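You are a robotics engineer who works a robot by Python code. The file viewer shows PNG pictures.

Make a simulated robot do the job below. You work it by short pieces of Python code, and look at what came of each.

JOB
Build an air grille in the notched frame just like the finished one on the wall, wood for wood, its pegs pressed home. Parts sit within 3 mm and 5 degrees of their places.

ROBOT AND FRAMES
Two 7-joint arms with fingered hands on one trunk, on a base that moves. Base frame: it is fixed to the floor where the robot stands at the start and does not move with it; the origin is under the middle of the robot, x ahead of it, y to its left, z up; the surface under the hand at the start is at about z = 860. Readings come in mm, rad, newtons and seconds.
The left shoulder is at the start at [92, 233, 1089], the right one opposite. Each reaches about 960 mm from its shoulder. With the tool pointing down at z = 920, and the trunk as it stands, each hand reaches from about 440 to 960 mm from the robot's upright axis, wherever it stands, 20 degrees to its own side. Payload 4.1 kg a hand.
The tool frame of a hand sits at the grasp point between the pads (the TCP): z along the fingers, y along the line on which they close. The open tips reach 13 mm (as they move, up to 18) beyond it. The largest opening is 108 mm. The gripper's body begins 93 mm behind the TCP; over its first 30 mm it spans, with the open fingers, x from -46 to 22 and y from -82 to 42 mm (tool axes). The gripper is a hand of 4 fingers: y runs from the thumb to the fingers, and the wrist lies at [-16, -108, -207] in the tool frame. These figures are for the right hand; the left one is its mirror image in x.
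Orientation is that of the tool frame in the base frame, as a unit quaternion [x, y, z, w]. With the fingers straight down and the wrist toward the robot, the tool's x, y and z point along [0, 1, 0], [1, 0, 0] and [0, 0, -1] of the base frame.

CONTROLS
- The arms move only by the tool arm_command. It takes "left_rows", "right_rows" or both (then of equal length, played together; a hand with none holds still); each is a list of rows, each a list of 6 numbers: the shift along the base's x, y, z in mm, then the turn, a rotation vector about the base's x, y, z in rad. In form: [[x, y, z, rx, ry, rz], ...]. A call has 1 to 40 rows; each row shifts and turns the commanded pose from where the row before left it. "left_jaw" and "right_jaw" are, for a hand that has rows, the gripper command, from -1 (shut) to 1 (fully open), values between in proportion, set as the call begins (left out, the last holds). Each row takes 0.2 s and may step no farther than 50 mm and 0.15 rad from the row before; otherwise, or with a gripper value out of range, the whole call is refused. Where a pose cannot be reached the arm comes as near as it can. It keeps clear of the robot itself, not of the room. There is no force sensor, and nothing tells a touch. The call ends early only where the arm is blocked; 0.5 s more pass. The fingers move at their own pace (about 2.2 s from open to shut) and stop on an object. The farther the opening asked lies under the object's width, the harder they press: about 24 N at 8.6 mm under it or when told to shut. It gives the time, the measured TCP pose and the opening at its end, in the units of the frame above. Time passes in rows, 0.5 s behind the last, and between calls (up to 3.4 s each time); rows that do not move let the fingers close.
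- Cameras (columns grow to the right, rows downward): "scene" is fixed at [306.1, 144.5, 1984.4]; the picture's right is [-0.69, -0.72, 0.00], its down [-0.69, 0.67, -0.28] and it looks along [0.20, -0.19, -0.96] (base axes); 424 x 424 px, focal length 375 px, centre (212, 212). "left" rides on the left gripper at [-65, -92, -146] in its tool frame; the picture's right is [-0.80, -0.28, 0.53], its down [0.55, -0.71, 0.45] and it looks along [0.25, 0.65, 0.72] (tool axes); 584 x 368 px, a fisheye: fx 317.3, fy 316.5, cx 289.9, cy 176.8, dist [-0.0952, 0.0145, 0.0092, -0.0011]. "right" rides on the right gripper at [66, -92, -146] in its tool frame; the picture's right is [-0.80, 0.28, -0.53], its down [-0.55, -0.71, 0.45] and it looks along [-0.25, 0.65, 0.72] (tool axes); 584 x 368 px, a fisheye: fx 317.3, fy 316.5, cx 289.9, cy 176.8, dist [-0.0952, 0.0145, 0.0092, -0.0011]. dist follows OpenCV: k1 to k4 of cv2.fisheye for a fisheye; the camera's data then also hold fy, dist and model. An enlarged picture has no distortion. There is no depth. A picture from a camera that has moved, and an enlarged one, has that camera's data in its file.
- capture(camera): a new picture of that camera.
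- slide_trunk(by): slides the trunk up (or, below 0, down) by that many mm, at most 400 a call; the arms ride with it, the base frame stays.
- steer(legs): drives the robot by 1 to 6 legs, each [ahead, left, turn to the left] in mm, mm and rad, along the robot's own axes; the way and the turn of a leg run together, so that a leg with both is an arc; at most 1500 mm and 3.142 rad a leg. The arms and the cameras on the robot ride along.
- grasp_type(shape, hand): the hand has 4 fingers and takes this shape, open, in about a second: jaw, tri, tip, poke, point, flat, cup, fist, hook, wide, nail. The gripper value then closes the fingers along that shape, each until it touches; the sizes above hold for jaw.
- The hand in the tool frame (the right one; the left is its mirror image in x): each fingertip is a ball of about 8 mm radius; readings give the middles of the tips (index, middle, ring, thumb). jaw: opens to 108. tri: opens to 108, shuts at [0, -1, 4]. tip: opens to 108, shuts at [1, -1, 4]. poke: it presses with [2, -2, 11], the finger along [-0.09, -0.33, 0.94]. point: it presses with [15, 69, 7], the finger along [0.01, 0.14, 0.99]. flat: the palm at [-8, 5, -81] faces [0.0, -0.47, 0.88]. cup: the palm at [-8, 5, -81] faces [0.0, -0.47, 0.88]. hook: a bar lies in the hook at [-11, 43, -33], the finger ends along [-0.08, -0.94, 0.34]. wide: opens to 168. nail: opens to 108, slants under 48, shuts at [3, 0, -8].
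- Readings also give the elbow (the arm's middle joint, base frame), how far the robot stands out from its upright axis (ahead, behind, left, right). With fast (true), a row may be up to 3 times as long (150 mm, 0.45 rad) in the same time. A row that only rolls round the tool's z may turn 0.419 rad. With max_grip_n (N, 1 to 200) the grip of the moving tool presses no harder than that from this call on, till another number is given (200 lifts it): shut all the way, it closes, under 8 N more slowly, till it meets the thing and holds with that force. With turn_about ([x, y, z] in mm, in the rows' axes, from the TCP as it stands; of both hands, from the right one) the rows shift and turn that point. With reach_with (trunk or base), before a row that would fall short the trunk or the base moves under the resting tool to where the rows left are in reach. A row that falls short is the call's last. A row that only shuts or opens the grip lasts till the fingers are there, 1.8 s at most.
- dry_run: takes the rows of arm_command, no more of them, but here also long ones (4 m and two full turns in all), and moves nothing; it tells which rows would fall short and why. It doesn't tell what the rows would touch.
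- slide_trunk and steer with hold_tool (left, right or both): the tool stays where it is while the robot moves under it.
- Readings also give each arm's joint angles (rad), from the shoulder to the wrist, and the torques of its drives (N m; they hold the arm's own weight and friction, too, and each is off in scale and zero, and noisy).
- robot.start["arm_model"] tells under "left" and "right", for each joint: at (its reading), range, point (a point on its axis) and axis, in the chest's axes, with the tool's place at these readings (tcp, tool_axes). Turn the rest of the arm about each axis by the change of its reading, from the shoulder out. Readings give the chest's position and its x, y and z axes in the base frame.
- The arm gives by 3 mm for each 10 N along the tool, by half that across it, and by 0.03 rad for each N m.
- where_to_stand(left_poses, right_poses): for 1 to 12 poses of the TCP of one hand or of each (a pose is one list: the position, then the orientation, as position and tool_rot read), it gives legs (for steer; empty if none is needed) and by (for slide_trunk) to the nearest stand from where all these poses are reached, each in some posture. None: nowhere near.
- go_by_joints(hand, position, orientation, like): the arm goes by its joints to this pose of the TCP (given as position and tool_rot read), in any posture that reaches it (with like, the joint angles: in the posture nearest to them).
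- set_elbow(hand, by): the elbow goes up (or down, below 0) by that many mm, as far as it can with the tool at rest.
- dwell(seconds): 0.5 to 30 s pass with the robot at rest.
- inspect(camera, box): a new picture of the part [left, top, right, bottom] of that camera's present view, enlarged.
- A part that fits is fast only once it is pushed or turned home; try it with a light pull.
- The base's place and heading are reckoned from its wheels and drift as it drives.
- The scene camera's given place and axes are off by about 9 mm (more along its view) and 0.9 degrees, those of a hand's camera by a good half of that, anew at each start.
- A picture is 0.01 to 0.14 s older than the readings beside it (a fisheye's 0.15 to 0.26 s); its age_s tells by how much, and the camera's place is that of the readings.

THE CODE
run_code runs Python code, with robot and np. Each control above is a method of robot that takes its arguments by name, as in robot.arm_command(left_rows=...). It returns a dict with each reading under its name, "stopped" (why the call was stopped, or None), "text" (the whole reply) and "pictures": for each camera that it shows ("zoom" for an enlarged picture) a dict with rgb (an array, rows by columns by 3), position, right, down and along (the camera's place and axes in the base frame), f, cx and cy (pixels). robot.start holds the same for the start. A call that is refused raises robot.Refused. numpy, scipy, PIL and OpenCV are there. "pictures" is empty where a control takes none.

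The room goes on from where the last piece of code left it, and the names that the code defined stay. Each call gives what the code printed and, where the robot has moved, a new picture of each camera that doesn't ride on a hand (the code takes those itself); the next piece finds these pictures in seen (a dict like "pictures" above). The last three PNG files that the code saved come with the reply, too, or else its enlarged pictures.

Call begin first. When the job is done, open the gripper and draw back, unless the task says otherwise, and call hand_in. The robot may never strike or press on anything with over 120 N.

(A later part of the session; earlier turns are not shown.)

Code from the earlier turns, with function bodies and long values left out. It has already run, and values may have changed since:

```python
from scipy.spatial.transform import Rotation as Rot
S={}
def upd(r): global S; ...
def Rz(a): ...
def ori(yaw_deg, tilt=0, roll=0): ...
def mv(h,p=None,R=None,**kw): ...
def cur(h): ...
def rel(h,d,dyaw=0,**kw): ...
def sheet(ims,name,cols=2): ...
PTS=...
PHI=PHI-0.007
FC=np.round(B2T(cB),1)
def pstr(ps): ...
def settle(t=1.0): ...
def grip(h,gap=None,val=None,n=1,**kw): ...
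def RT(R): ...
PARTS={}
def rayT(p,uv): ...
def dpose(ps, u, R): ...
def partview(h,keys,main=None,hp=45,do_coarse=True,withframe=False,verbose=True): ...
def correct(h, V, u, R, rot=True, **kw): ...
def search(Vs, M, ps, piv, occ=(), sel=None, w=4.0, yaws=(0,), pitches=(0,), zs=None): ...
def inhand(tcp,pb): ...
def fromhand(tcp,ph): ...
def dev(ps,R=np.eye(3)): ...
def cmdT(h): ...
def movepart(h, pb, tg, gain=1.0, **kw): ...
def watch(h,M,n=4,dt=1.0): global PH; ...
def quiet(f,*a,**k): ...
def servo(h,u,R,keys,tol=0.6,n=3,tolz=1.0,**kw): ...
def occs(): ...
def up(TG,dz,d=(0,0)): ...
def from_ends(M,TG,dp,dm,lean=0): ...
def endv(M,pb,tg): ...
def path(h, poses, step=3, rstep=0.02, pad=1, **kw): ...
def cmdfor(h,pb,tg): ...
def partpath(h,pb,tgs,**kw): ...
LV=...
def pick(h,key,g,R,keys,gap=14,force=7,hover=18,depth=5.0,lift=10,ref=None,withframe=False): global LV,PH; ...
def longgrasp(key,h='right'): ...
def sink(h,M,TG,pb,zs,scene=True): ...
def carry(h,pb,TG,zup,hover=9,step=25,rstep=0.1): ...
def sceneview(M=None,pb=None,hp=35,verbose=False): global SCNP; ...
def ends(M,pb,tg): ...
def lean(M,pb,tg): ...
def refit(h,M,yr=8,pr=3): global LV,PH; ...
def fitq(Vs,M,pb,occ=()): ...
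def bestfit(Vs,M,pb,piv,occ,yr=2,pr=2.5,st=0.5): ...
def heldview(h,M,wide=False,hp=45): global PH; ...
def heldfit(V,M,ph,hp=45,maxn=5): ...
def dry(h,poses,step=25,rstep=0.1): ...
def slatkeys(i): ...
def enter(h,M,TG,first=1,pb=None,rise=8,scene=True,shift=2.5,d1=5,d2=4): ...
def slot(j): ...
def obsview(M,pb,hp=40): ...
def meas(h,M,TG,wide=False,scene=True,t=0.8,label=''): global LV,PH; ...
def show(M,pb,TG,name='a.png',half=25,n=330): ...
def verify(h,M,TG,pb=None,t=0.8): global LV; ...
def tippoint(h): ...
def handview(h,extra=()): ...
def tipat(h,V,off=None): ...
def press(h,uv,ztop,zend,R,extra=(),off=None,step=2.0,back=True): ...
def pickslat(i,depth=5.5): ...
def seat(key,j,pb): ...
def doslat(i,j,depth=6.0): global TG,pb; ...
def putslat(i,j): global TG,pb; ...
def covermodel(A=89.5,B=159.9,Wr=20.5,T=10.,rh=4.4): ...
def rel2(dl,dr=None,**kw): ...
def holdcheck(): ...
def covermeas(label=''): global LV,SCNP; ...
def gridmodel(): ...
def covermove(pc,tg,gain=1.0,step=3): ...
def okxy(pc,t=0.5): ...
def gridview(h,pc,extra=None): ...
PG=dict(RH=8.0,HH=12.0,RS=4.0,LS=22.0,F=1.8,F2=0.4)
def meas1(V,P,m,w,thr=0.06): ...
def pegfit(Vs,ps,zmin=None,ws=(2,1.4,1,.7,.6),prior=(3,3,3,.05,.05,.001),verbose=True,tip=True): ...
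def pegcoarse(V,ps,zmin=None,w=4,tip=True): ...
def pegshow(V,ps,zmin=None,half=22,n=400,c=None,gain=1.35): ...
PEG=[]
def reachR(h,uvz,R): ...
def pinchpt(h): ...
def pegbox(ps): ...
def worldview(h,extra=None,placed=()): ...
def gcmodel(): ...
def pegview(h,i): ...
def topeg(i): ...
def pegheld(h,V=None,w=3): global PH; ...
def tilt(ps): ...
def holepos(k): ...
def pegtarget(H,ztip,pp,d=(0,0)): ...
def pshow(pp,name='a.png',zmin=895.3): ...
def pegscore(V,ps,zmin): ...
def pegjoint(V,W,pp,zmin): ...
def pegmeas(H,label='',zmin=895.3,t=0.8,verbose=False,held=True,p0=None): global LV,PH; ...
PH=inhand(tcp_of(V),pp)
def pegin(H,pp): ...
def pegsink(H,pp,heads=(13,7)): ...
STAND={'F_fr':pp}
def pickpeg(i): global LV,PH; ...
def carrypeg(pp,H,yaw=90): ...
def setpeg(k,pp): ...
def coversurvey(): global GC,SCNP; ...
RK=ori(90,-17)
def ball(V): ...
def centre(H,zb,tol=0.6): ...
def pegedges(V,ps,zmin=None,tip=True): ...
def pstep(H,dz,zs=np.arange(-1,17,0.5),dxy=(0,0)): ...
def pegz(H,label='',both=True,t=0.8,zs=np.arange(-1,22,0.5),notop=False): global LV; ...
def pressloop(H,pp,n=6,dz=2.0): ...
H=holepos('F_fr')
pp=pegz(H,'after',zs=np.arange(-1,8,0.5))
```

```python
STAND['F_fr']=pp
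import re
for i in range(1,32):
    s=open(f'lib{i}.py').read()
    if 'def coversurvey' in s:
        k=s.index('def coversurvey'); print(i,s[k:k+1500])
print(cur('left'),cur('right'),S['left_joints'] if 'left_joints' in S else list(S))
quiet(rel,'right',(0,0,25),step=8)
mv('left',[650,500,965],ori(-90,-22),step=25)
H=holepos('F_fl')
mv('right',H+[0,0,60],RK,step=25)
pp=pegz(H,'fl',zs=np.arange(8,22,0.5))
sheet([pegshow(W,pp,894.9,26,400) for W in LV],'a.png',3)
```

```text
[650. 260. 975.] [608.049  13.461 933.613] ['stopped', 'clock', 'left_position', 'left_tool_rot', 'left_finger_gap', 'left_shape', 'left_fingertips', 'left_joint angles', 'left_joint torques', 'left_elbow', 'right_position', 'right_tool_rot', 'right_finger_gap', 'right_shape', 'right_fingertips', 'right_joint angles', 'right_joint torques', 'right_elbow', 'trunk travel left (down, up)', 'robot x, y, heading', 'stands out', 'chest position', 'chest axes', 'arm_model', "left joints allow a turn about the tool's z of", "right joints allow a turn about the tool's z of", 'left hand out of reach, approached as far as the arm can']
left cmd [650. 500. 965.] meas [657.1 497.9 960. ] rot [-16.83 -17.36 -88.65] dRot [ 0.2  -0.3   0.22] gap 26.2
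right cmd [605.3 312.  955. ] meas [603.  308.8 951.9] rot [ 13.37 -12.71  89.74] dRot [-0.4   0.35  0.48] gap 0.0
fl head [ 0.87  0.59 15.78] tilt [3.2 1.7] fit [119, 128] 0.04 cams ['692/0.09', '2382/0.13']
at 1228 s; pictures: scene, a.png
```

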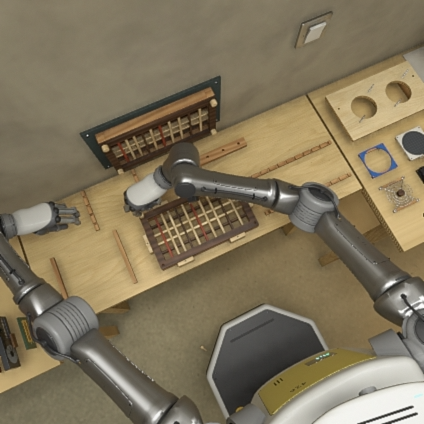

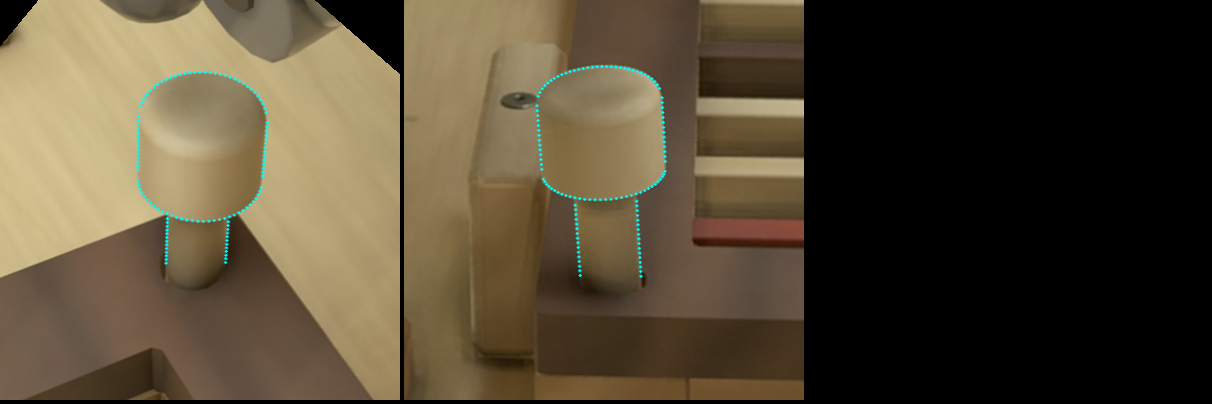

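```python
hd=pp[0]+pp[1][:,2]*12
d=centre(np.r_[hd[:2],0]+[-0.3,-2.0,0], hd[2]+10)
pp=pstep(H,3.5,zs=np.arange(8,18,0.5))
pp=pressloop(H,pp,2,dz=1.5)
```

```text
ball off [-5.5  4.2 15.8]
  ball off [ 0.4 -2.8  1.8]
  ball off [0.3 0.4 0.6]
press head [ 0.55 -1.19 14.89] tilt [2.6 0. ] fit [85, 92] 0.07 cams ['652/0.13', '2386/0.13']
     ball-top [-0.2 -4.8  7.1] ball-hole [ 0.3 -6. ] true-cmd [-1.7 -3.  -2. ] [3.0, -2.3, 2.4]
press head [ 0.11 -0.18 14.94] tilt [1.6 3.8] fit [82, 87] 0.08 cams ['665/0.12', '2386/0.13']
     ball-top [-0.7 -3.1  5.4] ball-hole [-0.6 -3.2] true-cmd [-2.1 -2.6 -1.6] [2.9, -0.9, 3.4]
press head [-0.61  2.99 13.41] tilt [-0.3  9.8] fit [81, 83] 0.05 cams ['682/0.11', '2371/0.13']
     ball-top [-0.2 -2.3  6.3] ball-hole [-0.8  0.7] true-cmd [-3.6 -2.8 -1.9] [1.3, 3.7, 3.5]
at 1238 s; pictures: scene, a.png
```

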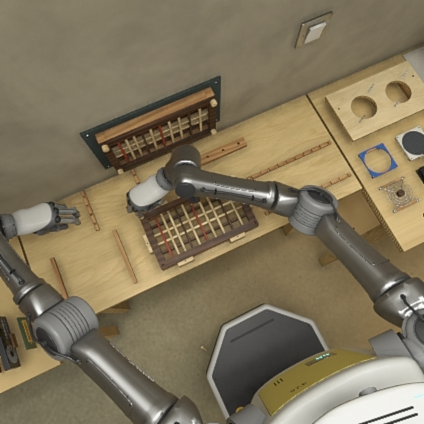

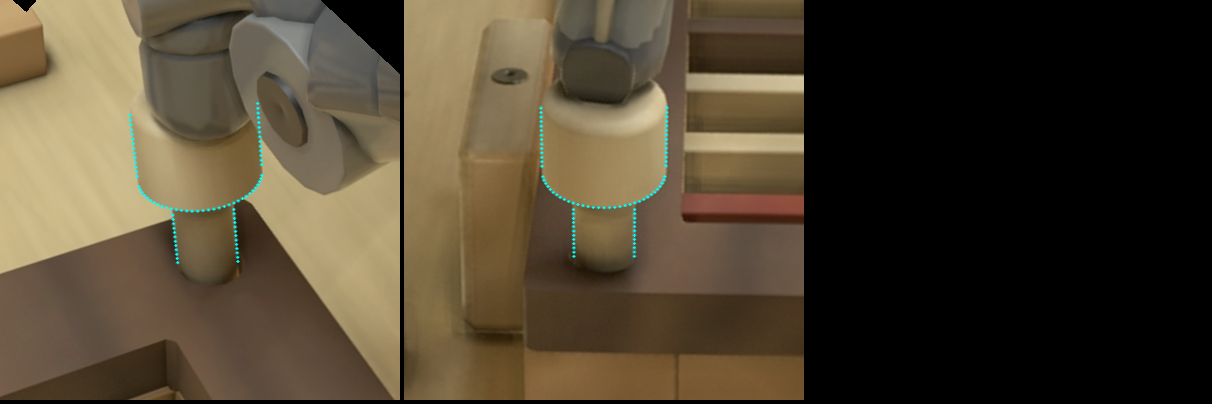

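```python
pp=pstep(H,0,zs=np.arange(6,16,0.5),dxy=(0.5,-2.5))
pp=pstep(H,0,zs=np.arange(6,16,0.5),dxy=(0,-1.5))
sheet([pegshow(W,pp,894.9,26,400) for W in LV],'a.png',3)
```

```text
press head [-1.17  2.26 12.01] tilt [-1.6 10.4] fit [77, 80] 0.06 cams ['673/0.12', '2380/0.13']
     ball-top [-0.3 -5.3  6.7] ball-hole [-1.4 -3.1] true-cmd [-4.1 -2.2 -2.4] [2.0, 1.8, 3.5]
press head [-0.81  1.52 12.1 ] tilt [-0.7  8.4] fit [74, 80] 0.07 cams ['688/0.12', '2388/0.13']
     ball-top [-0.1 -8.3  6.3] ball-hole [-0.9 -6.7] true-cmd [-3.2 -1.4 -2.5] [2.3, -1.1, 2.9]
at 1241 s; pictures: scene, a.png
```

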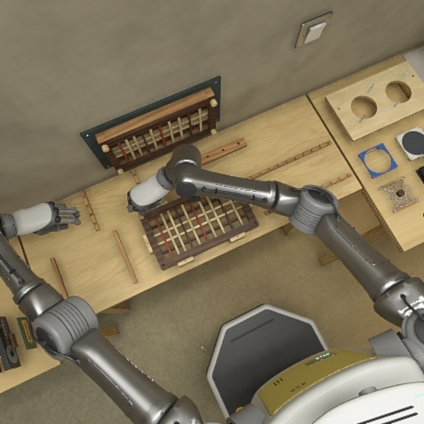

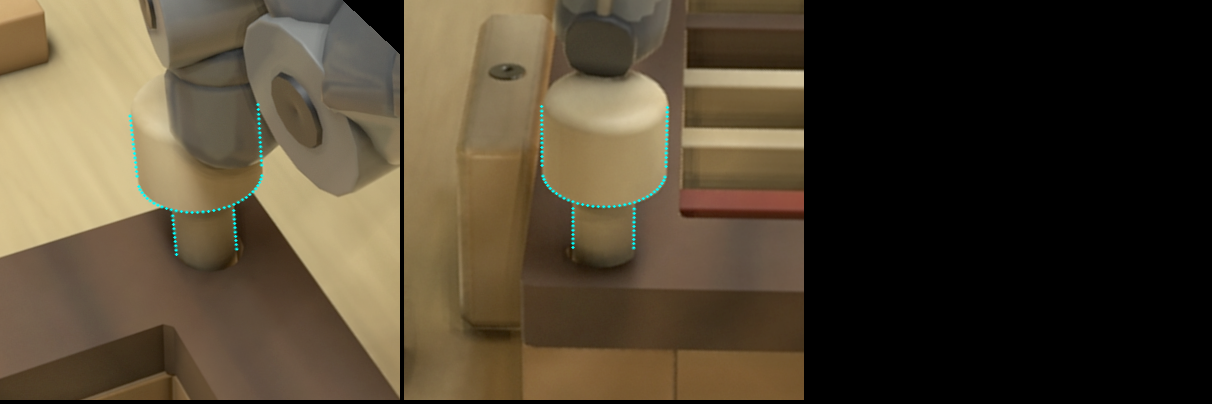

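```python
quiet(rel,'right',(0,0,14),step=2.5,pad=1)
pp=pegz(H,'free',zs=np.arange(6,17,0.5))
sheet([pegshow(W,pp,894.9,26,400) for W in LV],'a.png',3)
import dis
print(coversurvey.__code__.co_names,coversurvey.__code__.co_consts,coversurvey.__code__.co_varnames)
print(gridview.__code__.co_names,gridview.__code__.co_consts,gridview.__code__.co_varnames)
print(pstr(PARTS['C'][1]))
```

```text
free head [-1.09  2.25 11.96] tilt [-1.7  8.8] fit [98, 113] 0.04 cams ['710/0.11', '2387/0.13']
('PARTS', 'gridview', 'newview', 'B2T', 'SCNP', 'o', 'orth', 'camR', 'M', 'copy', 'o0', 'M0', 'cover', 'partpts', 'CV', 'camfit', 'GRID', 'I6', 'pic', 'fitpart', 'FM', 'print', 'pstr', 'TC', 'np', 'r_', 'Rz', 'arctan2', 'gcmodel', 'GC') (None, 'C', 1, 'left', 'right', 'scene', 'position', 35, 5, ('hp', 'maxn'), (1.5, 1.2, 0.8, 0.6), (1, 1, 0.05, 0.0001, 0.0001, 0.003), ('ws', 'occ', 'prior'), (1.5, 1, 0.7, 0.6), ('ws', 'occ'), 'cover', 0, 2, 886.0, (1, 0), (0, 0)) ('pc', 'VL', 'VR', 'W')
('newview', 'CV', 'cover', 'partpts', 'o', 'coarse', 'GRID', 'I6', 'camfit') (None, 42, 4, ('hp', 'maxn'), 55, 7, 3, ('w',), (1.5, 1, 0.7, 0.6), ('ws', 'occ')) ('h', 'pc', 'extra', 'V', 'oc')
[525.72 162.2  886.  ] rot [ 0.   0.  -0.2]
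at 1244 s; pictures: scene, a.png
```

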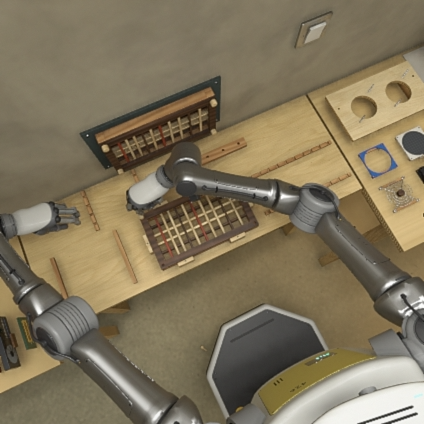

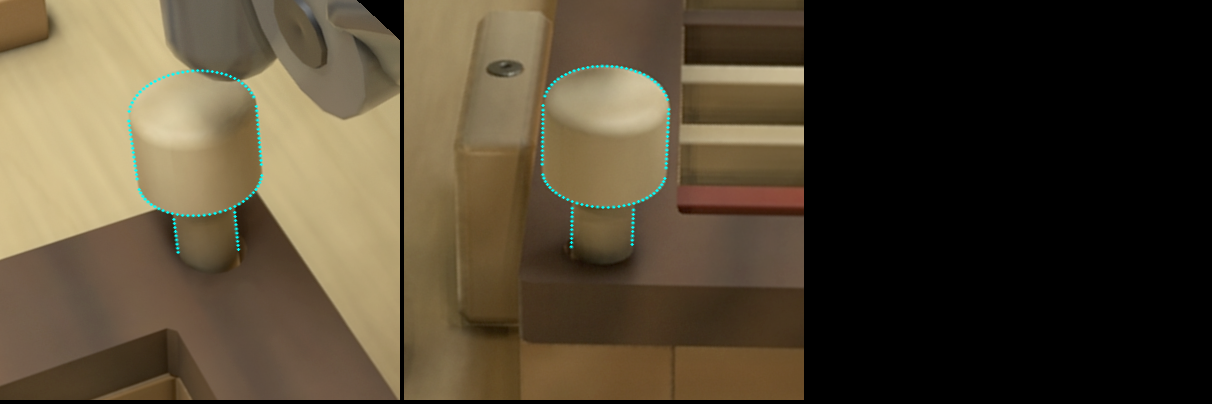

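```python
print(S['right_fingertips'])
hd=pp[0]+pp[1][:,2]*12
d=centre(np.r_[hd[:2],0]+[0.3,-3.0,0], hd[2]+10,tol=0.8)
pp=pstep(H,2.5,zs=np.arange(6,15,0.5))
pp=pstep(H,1.5,zs=np.arange(4,15,0.5),dxy=(0.3,-1.5))
sheet([pegshow(W,pp,894.9,26,400) for W in LV],'a.png',3)
```

```text
[[1.5, 0.7, 2.8], [-9.0, -3.7, -50.8], [-27.2, -7.4, -59.6], [6.4, -3.0, -43.8]]
  ball off [ 0.8 -5.7 10.3]
  ball off [ 1.2 -0.9 -0.2]
  ball off [ 1.2 -1.  -0.2]
  ball off [-1.3  0.5  0.2]
press head [-1.13  2.28 11.93] tilt [-1.7  8.6] fit [75, 81] 0.04 cams ['666/0.12', '2360/0.13']
     ball-top [-0.3 -1.2  7.4] ball-hole [-1.5  1.1] true-cmd [-2.9 -2.1 -3.4] [1.5, 0.7, 2.8]
press head [-1.09  2.08 11.81] tilt [-1.6  8.2] fit [74, 80] 0.04 cams ['648/0.11', '2362/0.13']
     ball-top [-0.8 -1.2  5.4] ball-hole [-1.9  0.9] true-cmd [-3.2 -1.2 -2.4] [1.9, 0.7, 4.5]
at 1252 s; pictures: scene, a.png
```

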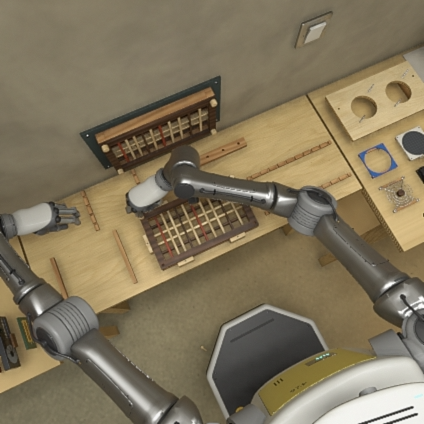

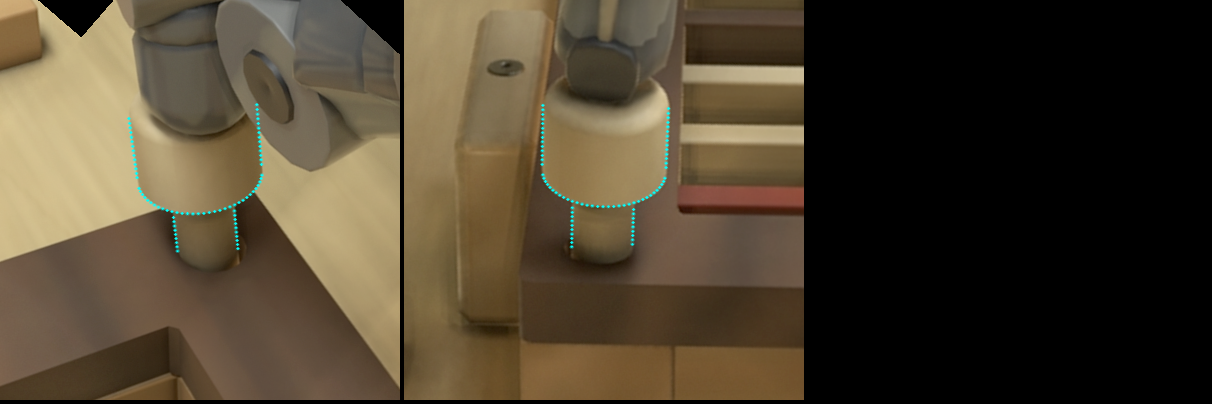

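```python
pp=pstep(H,1.0,zs=np.arange(4,14,0.5),dxy=(0.4,-1.5))
pp=pstep(H,1.0,zs=np.arange(4,14,0.5),dxy=(0.4,-1.3))
sheet([pegshow(W,pp,894.9,26,400) for W in LV],'a.png',3)
```

```text
press head [-1.05 -0.42 10.88] tilt [-1.6  1.8] fit [66, 81] 0.05 cams ['650/0.11', '2369/0.14']
     ball-top [-1.6 -3.6  6.6] ball-hole [-2.7 -4. ] true-cmd [-3.  -0.9 -2.7] [3.3, -2.5, 2.0]
press head [0.05 2.03 9.53] tilt [ 1.8 10.4] fit [68, 72] 0.05 cams ['677/0.12', '2363/0.13']
     ball-top [-0.1 -1.9  6.4] ball-hole [-0.   0.1] true-cmd [-2.3 -1.5 -3.5] [1.7, 3.4, 3.4]
at 1255 s; pictures: scene, a.png
```

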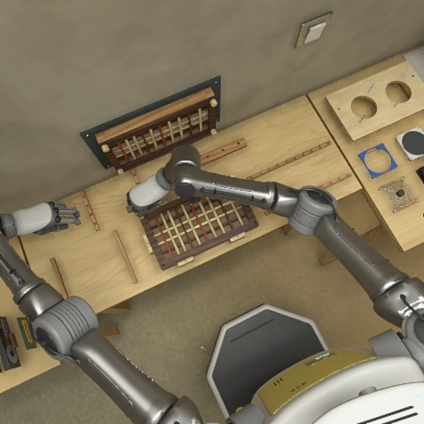

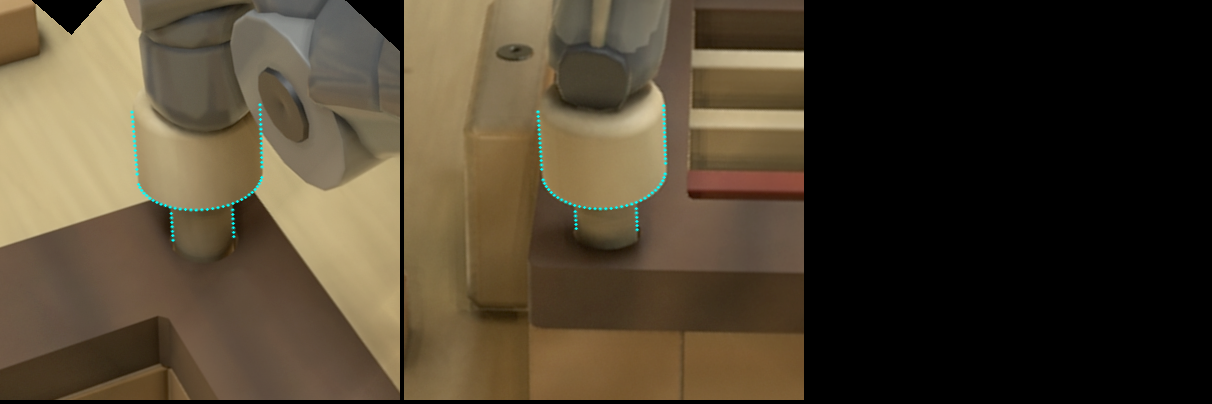

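```python
pp=pstep(H,0,zs=np.arange(4,12,0.5),dxy=(0,-1.0))
pp=pressloop(H,pp,2,dz=1.5)
```

```text
press head [-0.51 -0.26  9.56] tilt [0.1 4. ] fit [64, 76] 0.06 cams ['671/0.11', '2378/0.14']
     ball-top [-0.3 -2.8  5.7] ball-hole [-0.9 -3.1] true-cmd [-2.2 -1.9 -2.8] [2.7, 1.3, 4.2]
press head [-0.77 -0.72  8.7 ] tilt [-0.7  1.1] fit [60, 73] 0.05 cams ['622/0.10', '2368/0.13']
     ball-top [-0.3 -3.1  6.4] ball-hole [-1.1 -3.9] true-cmd [-2.6 -0.8 -2.7] [2.8, 0.2, 2.6]
press head [-0.17 -0.31  8.46] tilt [0.5 2.2] fit [67, 73] 0.04 cams ['668/0.11', '2368/0.13']
     ball-top [ 0.9 -2.7  5.1] ball-hole [ 0.7 -3. ] true-cmd [-2.5 -2.  -1.1] [1.6, 1.3, 4.6]
at 1260 s; pictures: scene, a.png
```

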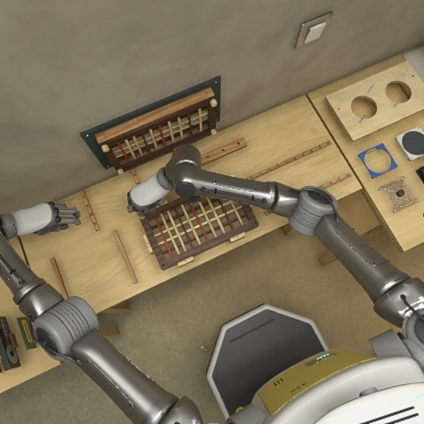

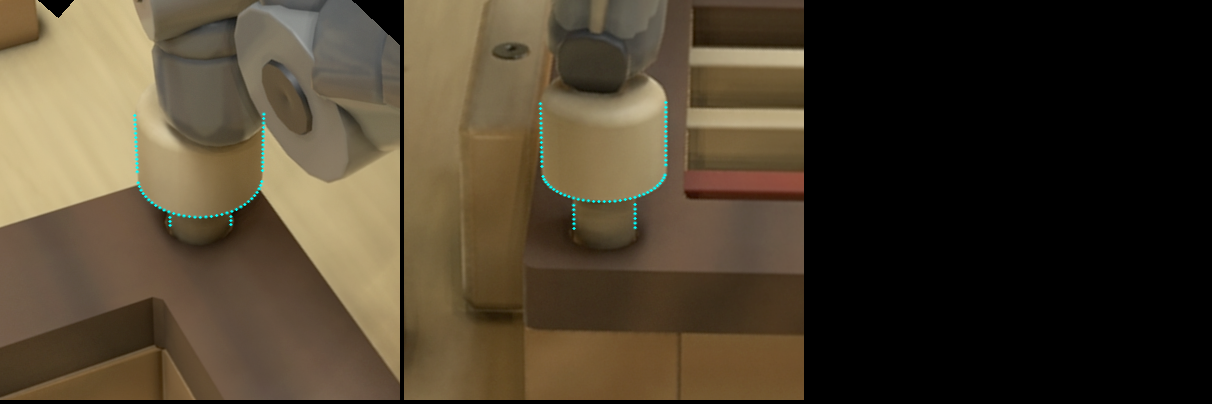

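```python
pp=pressloop(H,pp,3,dz=2.0)
```

```text
press head [-0.26 -0.04  7.91] tilt [0.4 2.8] fit [59, 72] 0.05 cams ['638/0.11', '2367/0.12']
     ball-top [ 0.8 -2.9  5.3] ball-hole [ 0.5 -2.9] true-cmd [-2.8 -1.8  0.5] [1.6, 1.3, 4.6]
press head [-0.78 -0.73  7.15] tilt [-0.8  3.2] fit [62, 69] 0.07 cams ['685/0.11', '2359/0.13']
     ball-top [-0.  -3.6  5.7] ball-hole [-0.8 -4.4] true-cmd [-3.2 -1.3  0.8] [2.6, 0.2, 2.9]
press head [-0.2   0.4   5.83] tilt [0.8 6.7] fit [60, 64] 0.10 cams ['661/0.11', '2346/0.13']
     ball-top [ 1.3 -1.9  4.9] ball-hole [ 1.1 -1.5] true-cmd [-2.5 -1.3  0.6] [1.9, 2.9, 3.6]
at 1265 s; pictures: scene, a.png
```

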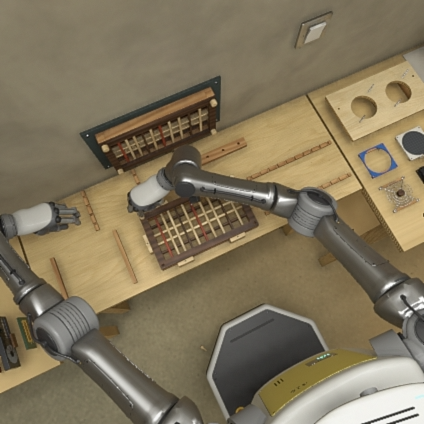

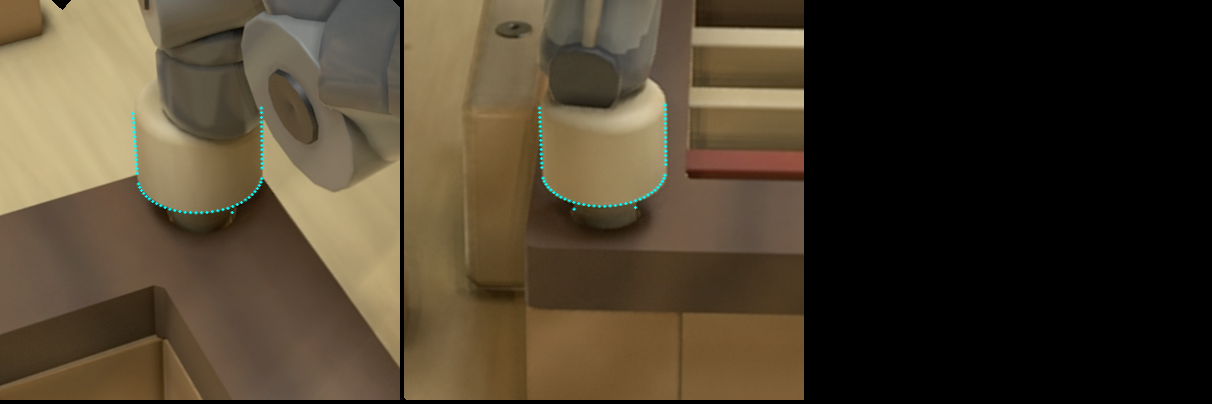

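```python
pp=pressloop(H,pp,4,dz=2.0)
```

```text
press head [-0.35  0.43  5.45] tilt [0.4 6.9] fit [60, 63] 0.10 cams ['655/0.11', '2347/0.13']
     ball-top [ 1.  -1.5  5.1] ball-hole [ 0.6 -1.1] true-cmd [-2.8 -1.1  2. ] [2.1, 4.2, 3.6]
press head [-0.34  0.03  4.37] tilt [0.1 5.5] fit [58, 61] 0.10 cams ['652/0.11', '2345/0.13']
     ball-top [ 1.1 -1.5  5.2] ball-hole [ 0.7 -1.5] true-cmd [-2.9 -0.3  3.1] [2.1, 4.2, 3.6]
press head [-0.4  -0.44  0.78] tilt [-0.3  2. ] fit [59, 61] 0.04 cams ['644/0.11', '2342/0.13']
     ball-top [ 0.9 -2.6  5. ] ball-hole [ 0.5 -3. ] true-cmd [-3.2 -1.1  1.3] [2.1, 4.2, 3.6]
press head [-0.39 -0.66  0.13] tilt [-1.4  2. ] fit [55, 58] 0.11 cams ['634/0.11', '2343/0.13']
     ball-top [ 2.4 -2.6  4.9] ball-hole [ 2.  -3.3] true-cmd [-3.3 -0.2  2.5] [0.9, 3.0, 3.2]
at 1271 s; pictures: scene, a.png
```

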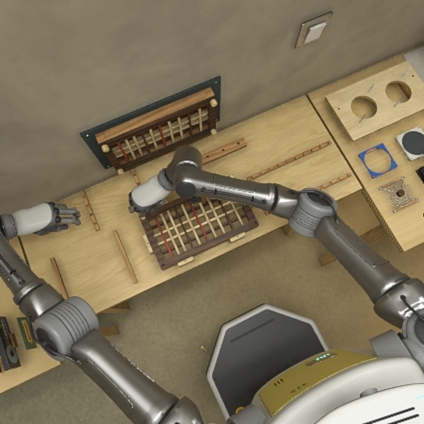

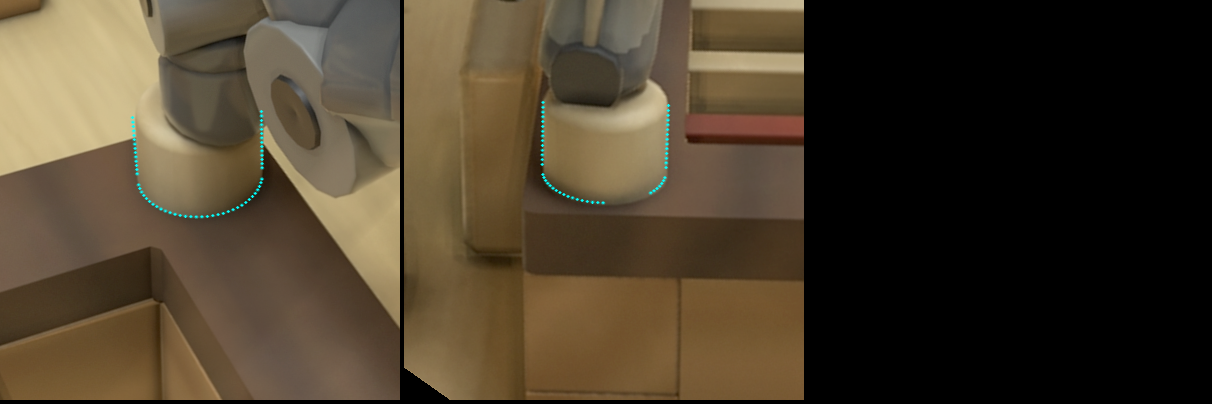

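```python
quiet(rel,'right',(-0.5,0,-1.5),step=0.75,pad=1)
quiet(rel,'right',(0,0,10),step=1.5,pad=0); quiet(rel,'right',(0,0,18),step=4,pad=1)
pp=pegz(H,'after',zs=np.arange(-1,8,0.5)); STAND['F_fl']=pp
sheet([pegshow(W,pp,894.9,26,400) for W in LV],'a.png',3)
quiet(rel,'right',(0,0,25),step=8)
mv('right',[540,20,965],RK,step=25)
mv('left',[540,300,975],ori(-90,-22),step=25)
settle(0.8); r=coversurvey()
for k in ('F_fl','F_fr','F_nl','F_nr'):
    t,R=PARTS['C'][1]; print(k,np.round(t+R@(PTS[k]-FC)-PTS[k],2))
```

```text
after head [-0.19 -0.21 -0.  ] tilt [-0.5 -0.5] fit [84, 92] 0.07 cams ['680/0.12', '2370/0.12']
right cmd [540.  20. 965.] meas [539.5  15.2 961.1] rot [ 13.25 -13.1   89.72] dRot [-0.24  0.03  0.43] gap 0.0
left cmd [540. 300. 975.] meas [543.  292.3 971.3] rot [-16.79 -17.08 -88.68] dRot [ 0.41 -0.15  0.19] gap 26.2
  cam left n 1898 med 0.124 d [ 0.3 -0.4 -1.3] [-0.11  0.22  0.03] sd [0.1  0.05 0.13]
  cam right n 1993 med 0.138 d [ 0.6  1.4 -0.9] [-0.   -0.01  0.17] sd [0.09 0.06 0.14]
  cam scene n 1885 med 0.095 d [-0.6  0.1 -0. ] [0.   0.   0.22] sd [0.12 0.12 0.05]
  fit n [575, 618, 693] med 0.108 sd [0.02 0.02 0.01 0.01 0.02 0.01]
cover [ 0.19  0.37 -0.01] rot [-0.03  0.06 -0.03]
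F_fl [0.27 0.33 0.  ]
F_fr [0.1  0.33 0.  ]
F_nl [0.27 0.42 0.  ]
F_nr [0.1  0.42 0.  ]
at 1284 s; pictures: scene, a.png
```

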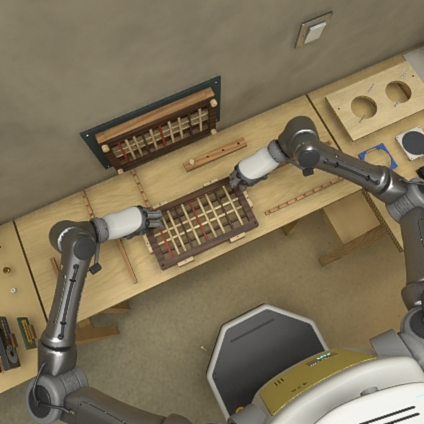

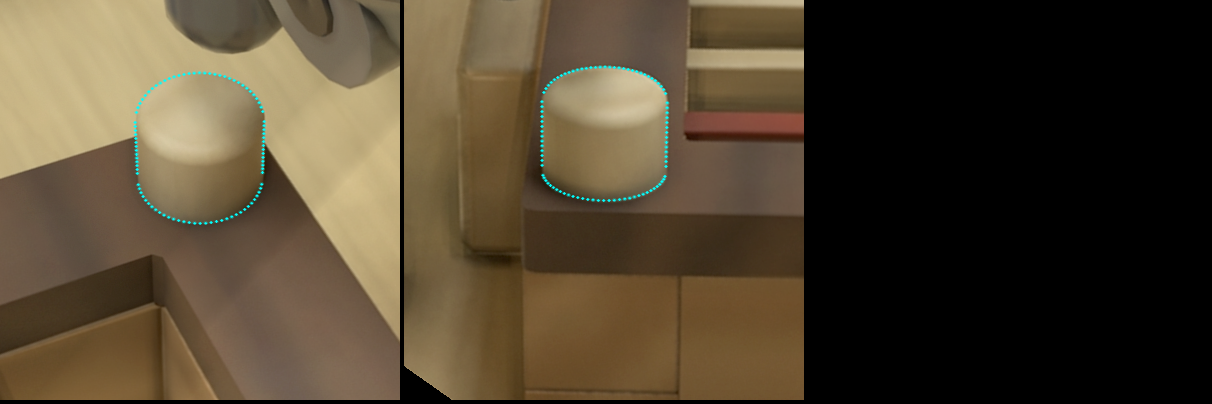

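```python
src='''
def tipoff(pp,H): return pp[0]-pp[1][:,2]*PG['LS']-H
def pegcheck(H,label,nmin=100,**kw):
    ph0=PH; pp=pegmeas(H,label,**kw); q=pegfit.q
    dpos=np.linalg.norm(PH[0]-ph0[0]); dang=np.degrees(np.arccos(np.clip(PH[1][:,2]@ph0[1][:,2],-1,1)))
    bad=q[0][0]<nmin or q[1]>0.12 or dpos>2.5 or dang>5
    if bad:
        print('   CHECK: moved in hand %.1f mm %.1f deg'%(dpos,dang)); pshow(pp); raise RuntimeError('peg reading doubtful')
    pegcheck.d=(dpos,dang); return pp
def pegaim(H,pp,z=3.0,tol=0.5,n=6,nmin=100):
    for i in range(n):
        e=tipoff(pp,H)
        if np.hypot(*e[:2])<tol and z-1.5<e[2]<z+1.2 and np.abs(tilt(pp)).max()<2.2: break
        g=1.0 if np.hypot(*e[:2])>1.5 else 0.8
        tg=pegtarget(H,z,pp)
        if np.abs(tilt(pp)).max()<1.5: tg=(pp[0]+np.array([0,0,z])-e,pp[1])
        quiet(movepart,'right',pp,tg,gain=g,step=2.5,rstep=0.02,pad=1); pp=pegcheck(H,'aim',nmin)
    pshow(pp); return pp
def pegdown(H,pp,dz,nmin=100,g=0.6):
    e=tipoff(pp,H); quiet(rel,'right',(*np.clip(-e[:2]*g,-.7,.7),-dz),step=0.8,pad=1); pp=pegcheck(H,'down',nmin); print('     in-hand change %.1f mm %.1f deg'%pegcheck.d); return pp
'''
open('lib32.py','w').write(src); exec(src)
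mv('left',[530,260,975],ori(-90,-22),step=25)
upd(robot.grasp_type(shape='tip',hand='right')); print(S['right_shape'],S['right_finger_gap'])
print(np.round(S['right_joint angles'],2),S['right_elbow'],PEG[0][0])
grip('right',27,n=2,max_grip_n=7)
pp=pickpeg(0); pshow(pp,zmin=None)
```

```text
left cmd [530. 260. 975.] meas [532.2 251.3 973.7] rot [-16.93 -17.28 -88.76] dRot [ 0.19 -0.21  0.09] gap 26.2
tip 103.5
[ 0.75  0.79 -0.55  1.86  1.71 -1.2  -0.67] [156.4, -424.2, 1049.9] [708.846 100.705 884.304]
right gap 27.5 [[0.3, 20.5, 3.7], [-9.0, -3.7, -50.8], [-27.2, -7.4, -59.6], [-0.9, -22.3, 2.4]]
right gap 27.2 [[0.3, 20.5, 3.7], [-9.0, -3.7, -50.8], [-27.2, -7.4, -59.6], [-0.9, -22.3, 2.4]]
  cam 365/0.06 peg [-0.9  1.6 -0.3] [100] 0.04 pinch point off [-6.5 -4.9 13.2] rot [-0.2  0.4  0.7]
  cam 319/0.07 peg [-0.7  1.5 -0.1] [98] 0.03 pinch point off [-1.  -0.1 19.3] rot [-0.3  0.4  0.6]
  cam 237/0.05 peg [-0.9  1.3 -0.1] [99] 0.03 pinch point off [ 0.5  0.7 -0.7] rot [-0.3  0.4  0.6]
right gap 12.8 [[0.3, 13.9, 4.5], [-8.9, -2.9, -58.9], [-26.9, -7.8, -67.4], [0.2, -12.5, 3.3]]
  lifted [705.7  99.9 909.5] [-0.4  0.3] ([156], 0.08834689339884075) [ 4.1 -0.9  8.1] 13.9
at 1305 s; pictures: scene, a.png
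```

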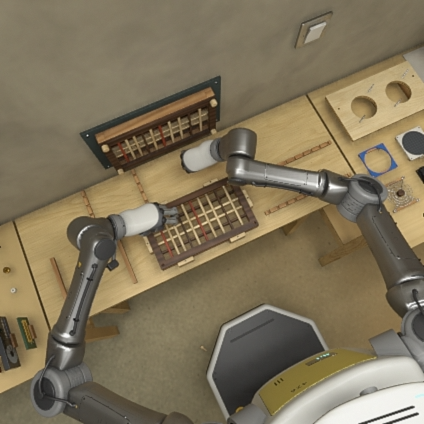

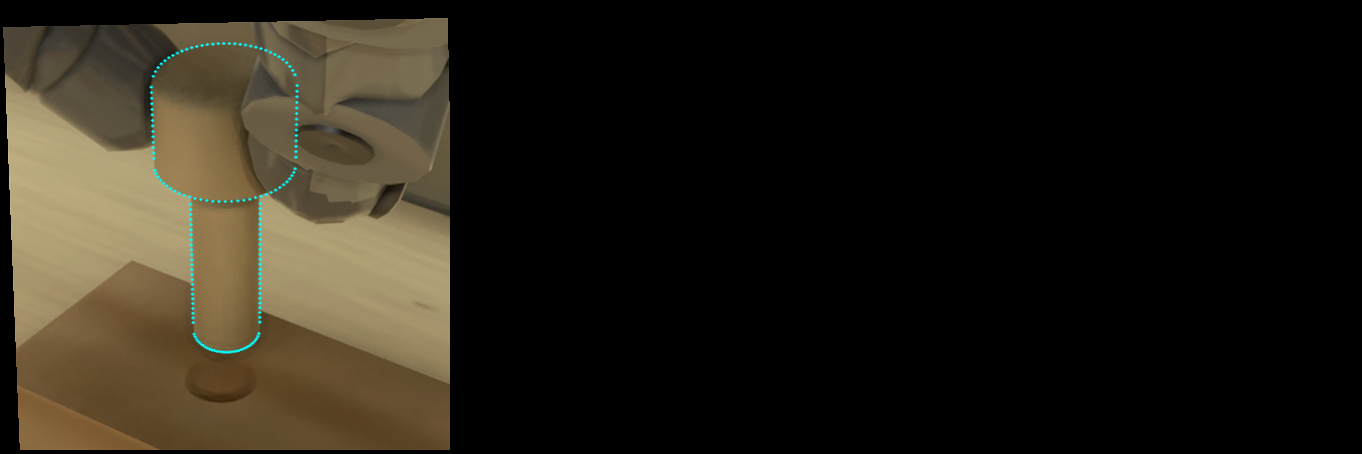

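```python
H=holepos('F_nr'); print(H)
for y in (90,110,125):
    dR=Rz(np.radians(y-90)); c=cmdfor('right',pp,(H+[0,0,15],dR@pp[1])); print(y,np.round(c[0],1),reachR('right',c[0],c[1]))
```

```text
[445.951  12.509 895.   ]
Traceback (most recent call last):
  File "code142", line 3, in <module>
    dR=Rz(np.radians(y-90)); c=cmdfor('right',pp,(H+[0,0,15],dR@pp[1])); print(y,np.round(c[0],1),reachR('right',c[0],c[1]))
                                                                                                  ~~~~~~^^^^^^^^^^^^^^^^^^^
  File "code103", line 4, in reachR
    p=np.array(uvz,float)-B2T(S['chest position']); q,e,mg,pts=ik(h,p,RT(R),[0.9,0.85,-0.9,1.9,1.5,-1.1,-0.5]); return q,round(e,1),round(mg,2),np.round(pts[3]+B2T(S['chest position'])),np.round(pts[5]+B2T(S['chest position']))
                                                                      ~~^^^
AttributeError: 'numpy.ndarray' object has no attribute 'as_matrix'
at 1305 s; pictures: none, as the robot has not moved
```

```python
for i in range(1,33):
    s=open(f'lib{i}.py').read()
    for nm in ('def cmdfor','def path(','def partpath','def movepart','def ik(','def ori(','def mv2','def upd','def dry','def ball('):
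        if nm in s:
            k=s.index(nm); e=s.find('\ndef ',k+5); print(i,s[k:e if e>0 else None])
c=cmdfor('right',pp,(H+[0,0,15],pp[1])); print(c)
```

```text
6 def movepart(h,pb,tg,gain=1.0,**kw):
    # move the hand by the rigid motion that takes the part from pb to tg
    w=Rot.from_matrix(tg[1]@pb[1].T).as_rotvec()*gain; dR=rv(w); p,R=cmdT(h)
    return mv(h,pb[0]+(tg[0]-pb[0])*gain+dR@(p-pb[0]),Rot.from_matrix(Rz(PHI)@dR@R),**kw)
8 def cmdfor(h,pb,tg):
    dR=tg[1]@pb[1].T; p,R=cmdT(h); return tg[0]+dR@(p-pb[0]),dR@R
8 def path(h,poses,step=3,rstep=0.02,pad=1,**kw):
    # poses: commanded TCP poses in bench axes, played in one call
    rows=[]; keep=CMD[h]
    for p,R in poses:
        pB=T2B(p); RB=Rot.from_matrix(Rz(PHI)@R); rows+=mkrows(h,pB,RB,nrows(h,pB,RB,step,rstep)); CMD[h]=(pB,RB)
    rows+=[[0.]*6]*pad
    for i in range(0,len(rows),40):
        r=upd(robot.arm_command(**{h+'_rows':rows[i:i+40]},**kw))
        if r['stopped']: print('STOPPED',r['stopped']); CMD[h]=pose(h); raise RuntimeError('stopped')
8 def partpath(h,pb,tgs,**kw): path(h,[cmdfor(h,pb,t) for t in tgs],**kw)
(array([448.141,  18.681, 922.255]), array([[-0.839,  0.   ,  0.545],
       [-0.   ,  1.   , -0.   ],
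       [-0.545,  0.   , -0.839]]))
at 1305 s; pictures: none, as the robot has not moved
```

```python
def TR(M): return Rot.from_matrix(Rz(PHI)@M)
for y in (90,110,125,140):
    dR=Rz(np.radians(y-90)); c=cmdfor('right',pp,(H+[0,0,15],dR@pp[1])); r=reachR('right',c[0],TR(c[1])); print(y,np.round(c[0],1),np.round(r[0],2),r[1:])
print(np.round(S['right_joint angles'],2))
```

```text
90 [448.1  18.7 922.3] [ 0.75  1.04 -1.18  2.43  0.52 -0.87 -0.07] (0.0, 0.08, array([ 241., -413., 1092.]), array([ 349.,  -90., 1105.]))
110 [445.9  19.1 922.3] [ 0.66  1.02 -0.92  2.38  1.09 -0.85 -0.76] (0.0, 0.14, array([ 225., -416., 1075.]), array([ 390., -117., 1105.]))
125 [444.2  18.8 922.3] [ 0.69  1.01 -0.83  2.29  1.49 -0.93 -1.2 ] (0.0, 0.23, array([ 235., -412., 1081.]), array([ 425., -127., 1105.]))
140 [442.6  18.2 922.3] [ 0.73  0.96 -0.77  2.16  1.76 -1.12 -1.55] (0.0, 0.35, array([ 251., -398., 1079.]), array([ 462., -127., 1105.]))
[ 0.95  0.51 -0.85  1.55  0.99 -0.94 -0.75]
at 1305 s; pictures: none, as the robot has not moved
```

```python
carrypeg(pp,H,yaw=120); print(np.round(S['right_joint angles'],2),S['right_finger_gap'])
pp=pegmeas(H,'start'); pshow(pp)
```

```text
[ 0.61  1.   -0.74  2.37  1.37 -0.98 -1.04] 13.9
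start head [-1.85  1.96 29.99] tip [-1.6   1.95  6.  ] tilt [-0.6  0. ] fit [161, 41] 0.07 cams ['1264/0.13', '1671/0.13'] inhand [ 3.7 -0.5  8.9]
at 1312 s; pictures: scene, a.png
```

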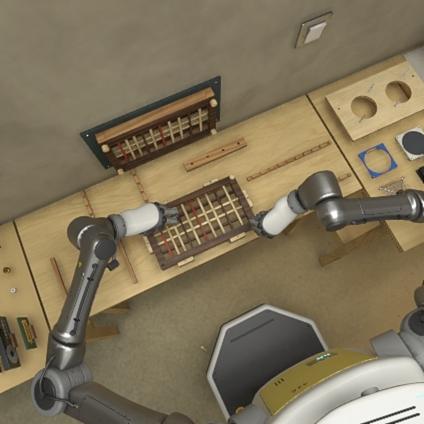

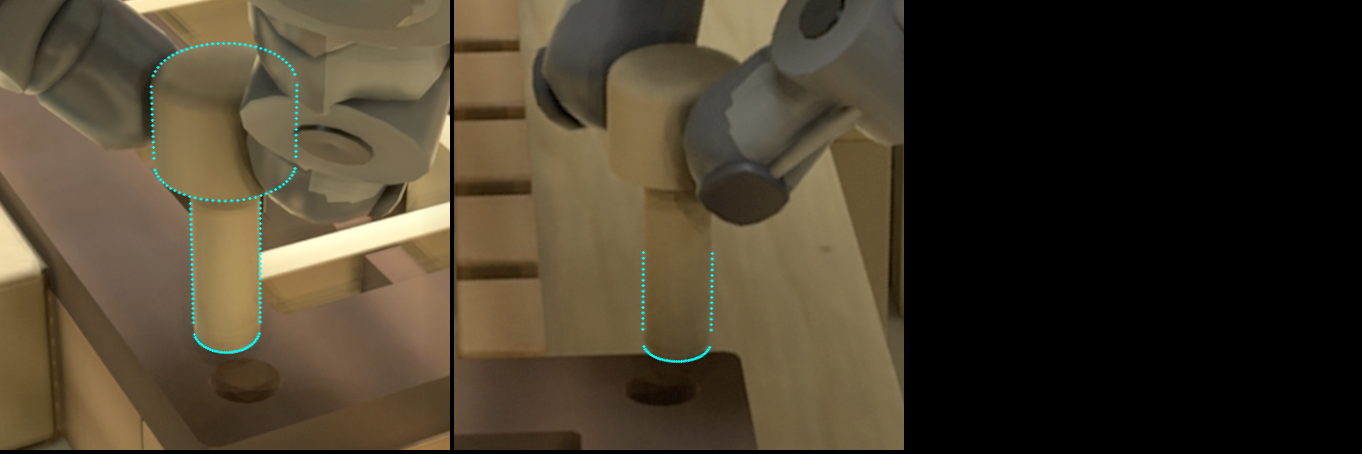

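```python
pp=pegaim(H,pp,z=3.0,tol=0.45)
```

```text
aim head [-0.41  0.18 27.31] tip [-0.17  0.06  3.32] tilt [-0.6  0.3] fit [157, 42] 0.07 cams ['1262/0.13', '1662/0.12'] inhand [ 3.7 -0.6  8.7]
at 1314 s; pictures: scene, a.png
```

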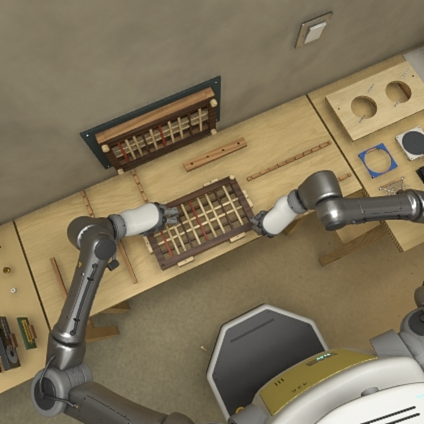

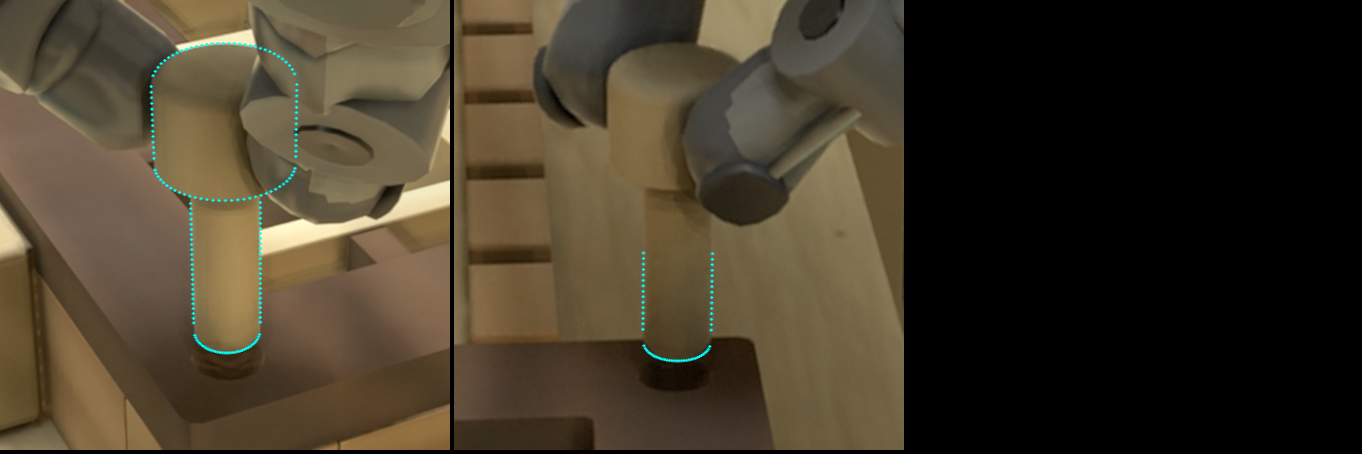

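```python
pp=pegdown(H,pp,2.2)
e=tipoff(pp,H)
if np.hypot(*e[:2])<0.6:
    pp=pegdown(H,pp,1.8,nmin=90)
pshow(pp)
```

```text
down head [-0.01  1.12 25.57] tip [0.15 0.91 1.57] tilt [-0.4  0.5] fit [156, 45] 0.07 cams ['1216/0.13', '1656/0.12'] inhand [ 3.6 -0.5  8.9]
     in-hand change 0.2 mm 0.2 deg
at 1316 s; pictures: scene, a.png
```

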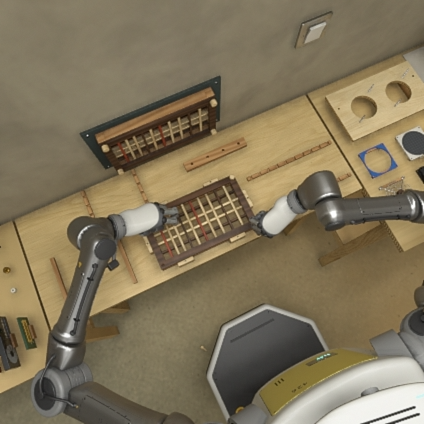

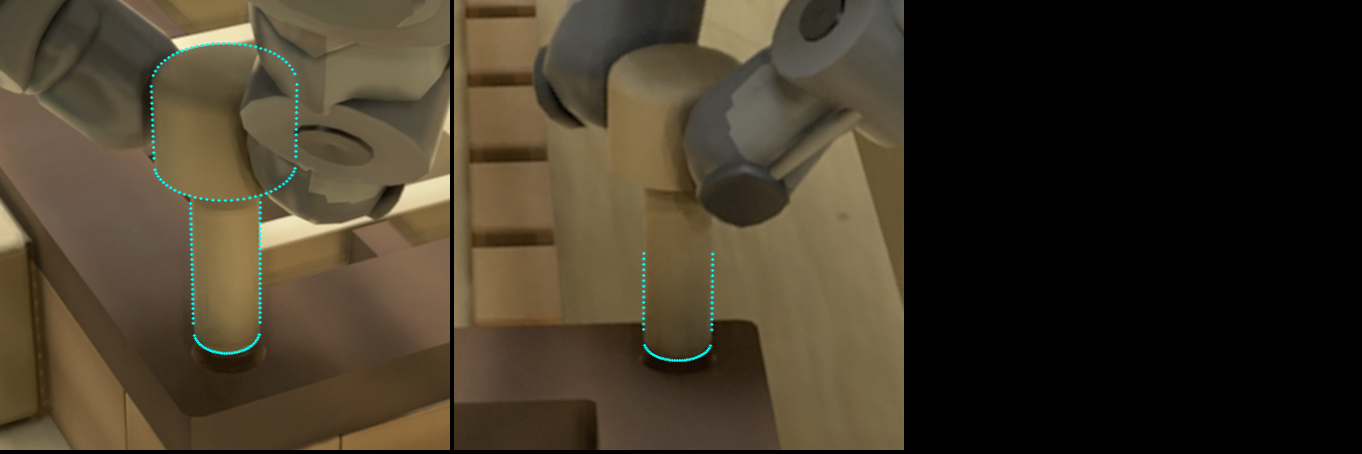

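```python
pp=pegdown(H,pp,0.6,g=0.9)
e=tipoff(pp,H)-[0.05,0.2,0]
if np.hypot(*e[:2])<0.5:
    pp=pegdown(H,pp,1.6,nmin=90)
pshow(pp)
```

```text
down head [ 0.34 -0.5  24.12] tip [ 0.66 -0.44  0.12] tilt [-0.8 -0.1] fit [129, 25] 0.07 cams ['1160/0.13', '1654/0.12'] inhand [ 3.7 -0.6  8.7]
     in-hand change 0.3 mm 0.7 deg
at 1317 s; pictures: scene, a.png
```

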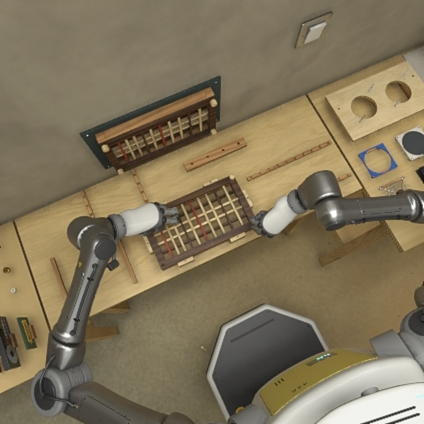

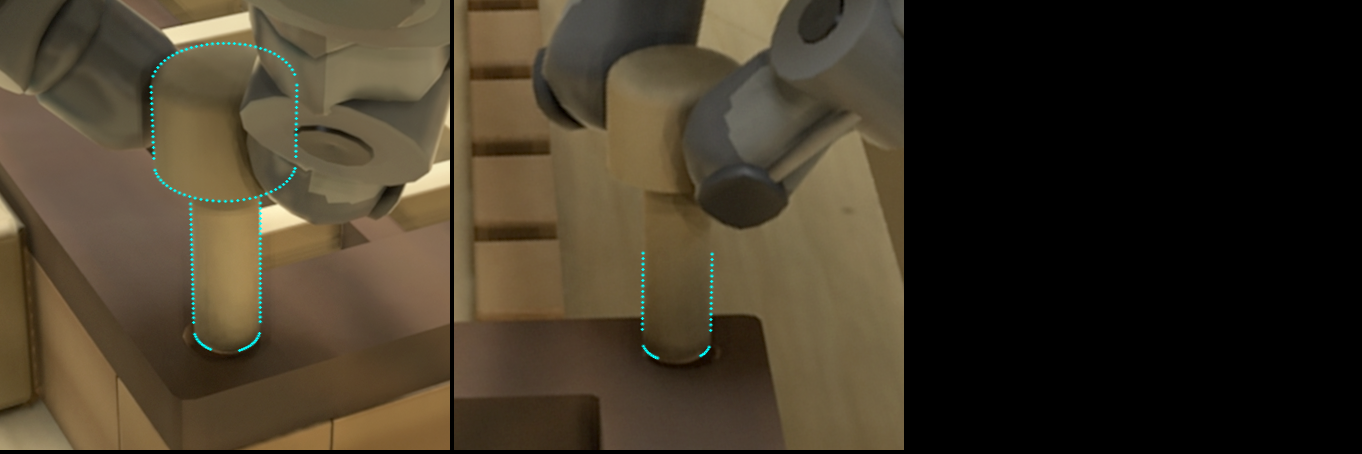

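```python
pp=pegdown(H,pp,0.7,g=0.85,nmin=90)
pshow(pp)
```

```text
down head [-0.56 -1.01 23.58] tip [-0.08 -0.62 -0.41] tilt [-1.1 -0.9] fit [124, 24] 0.07 cams ['1092/0.12', '1661/0.12'] inhand [ 3.8 -0.8  8.2]
     in-hand change 0.5 mm 0.9 deg
at 1319 s; pictures: scene, a.png
```

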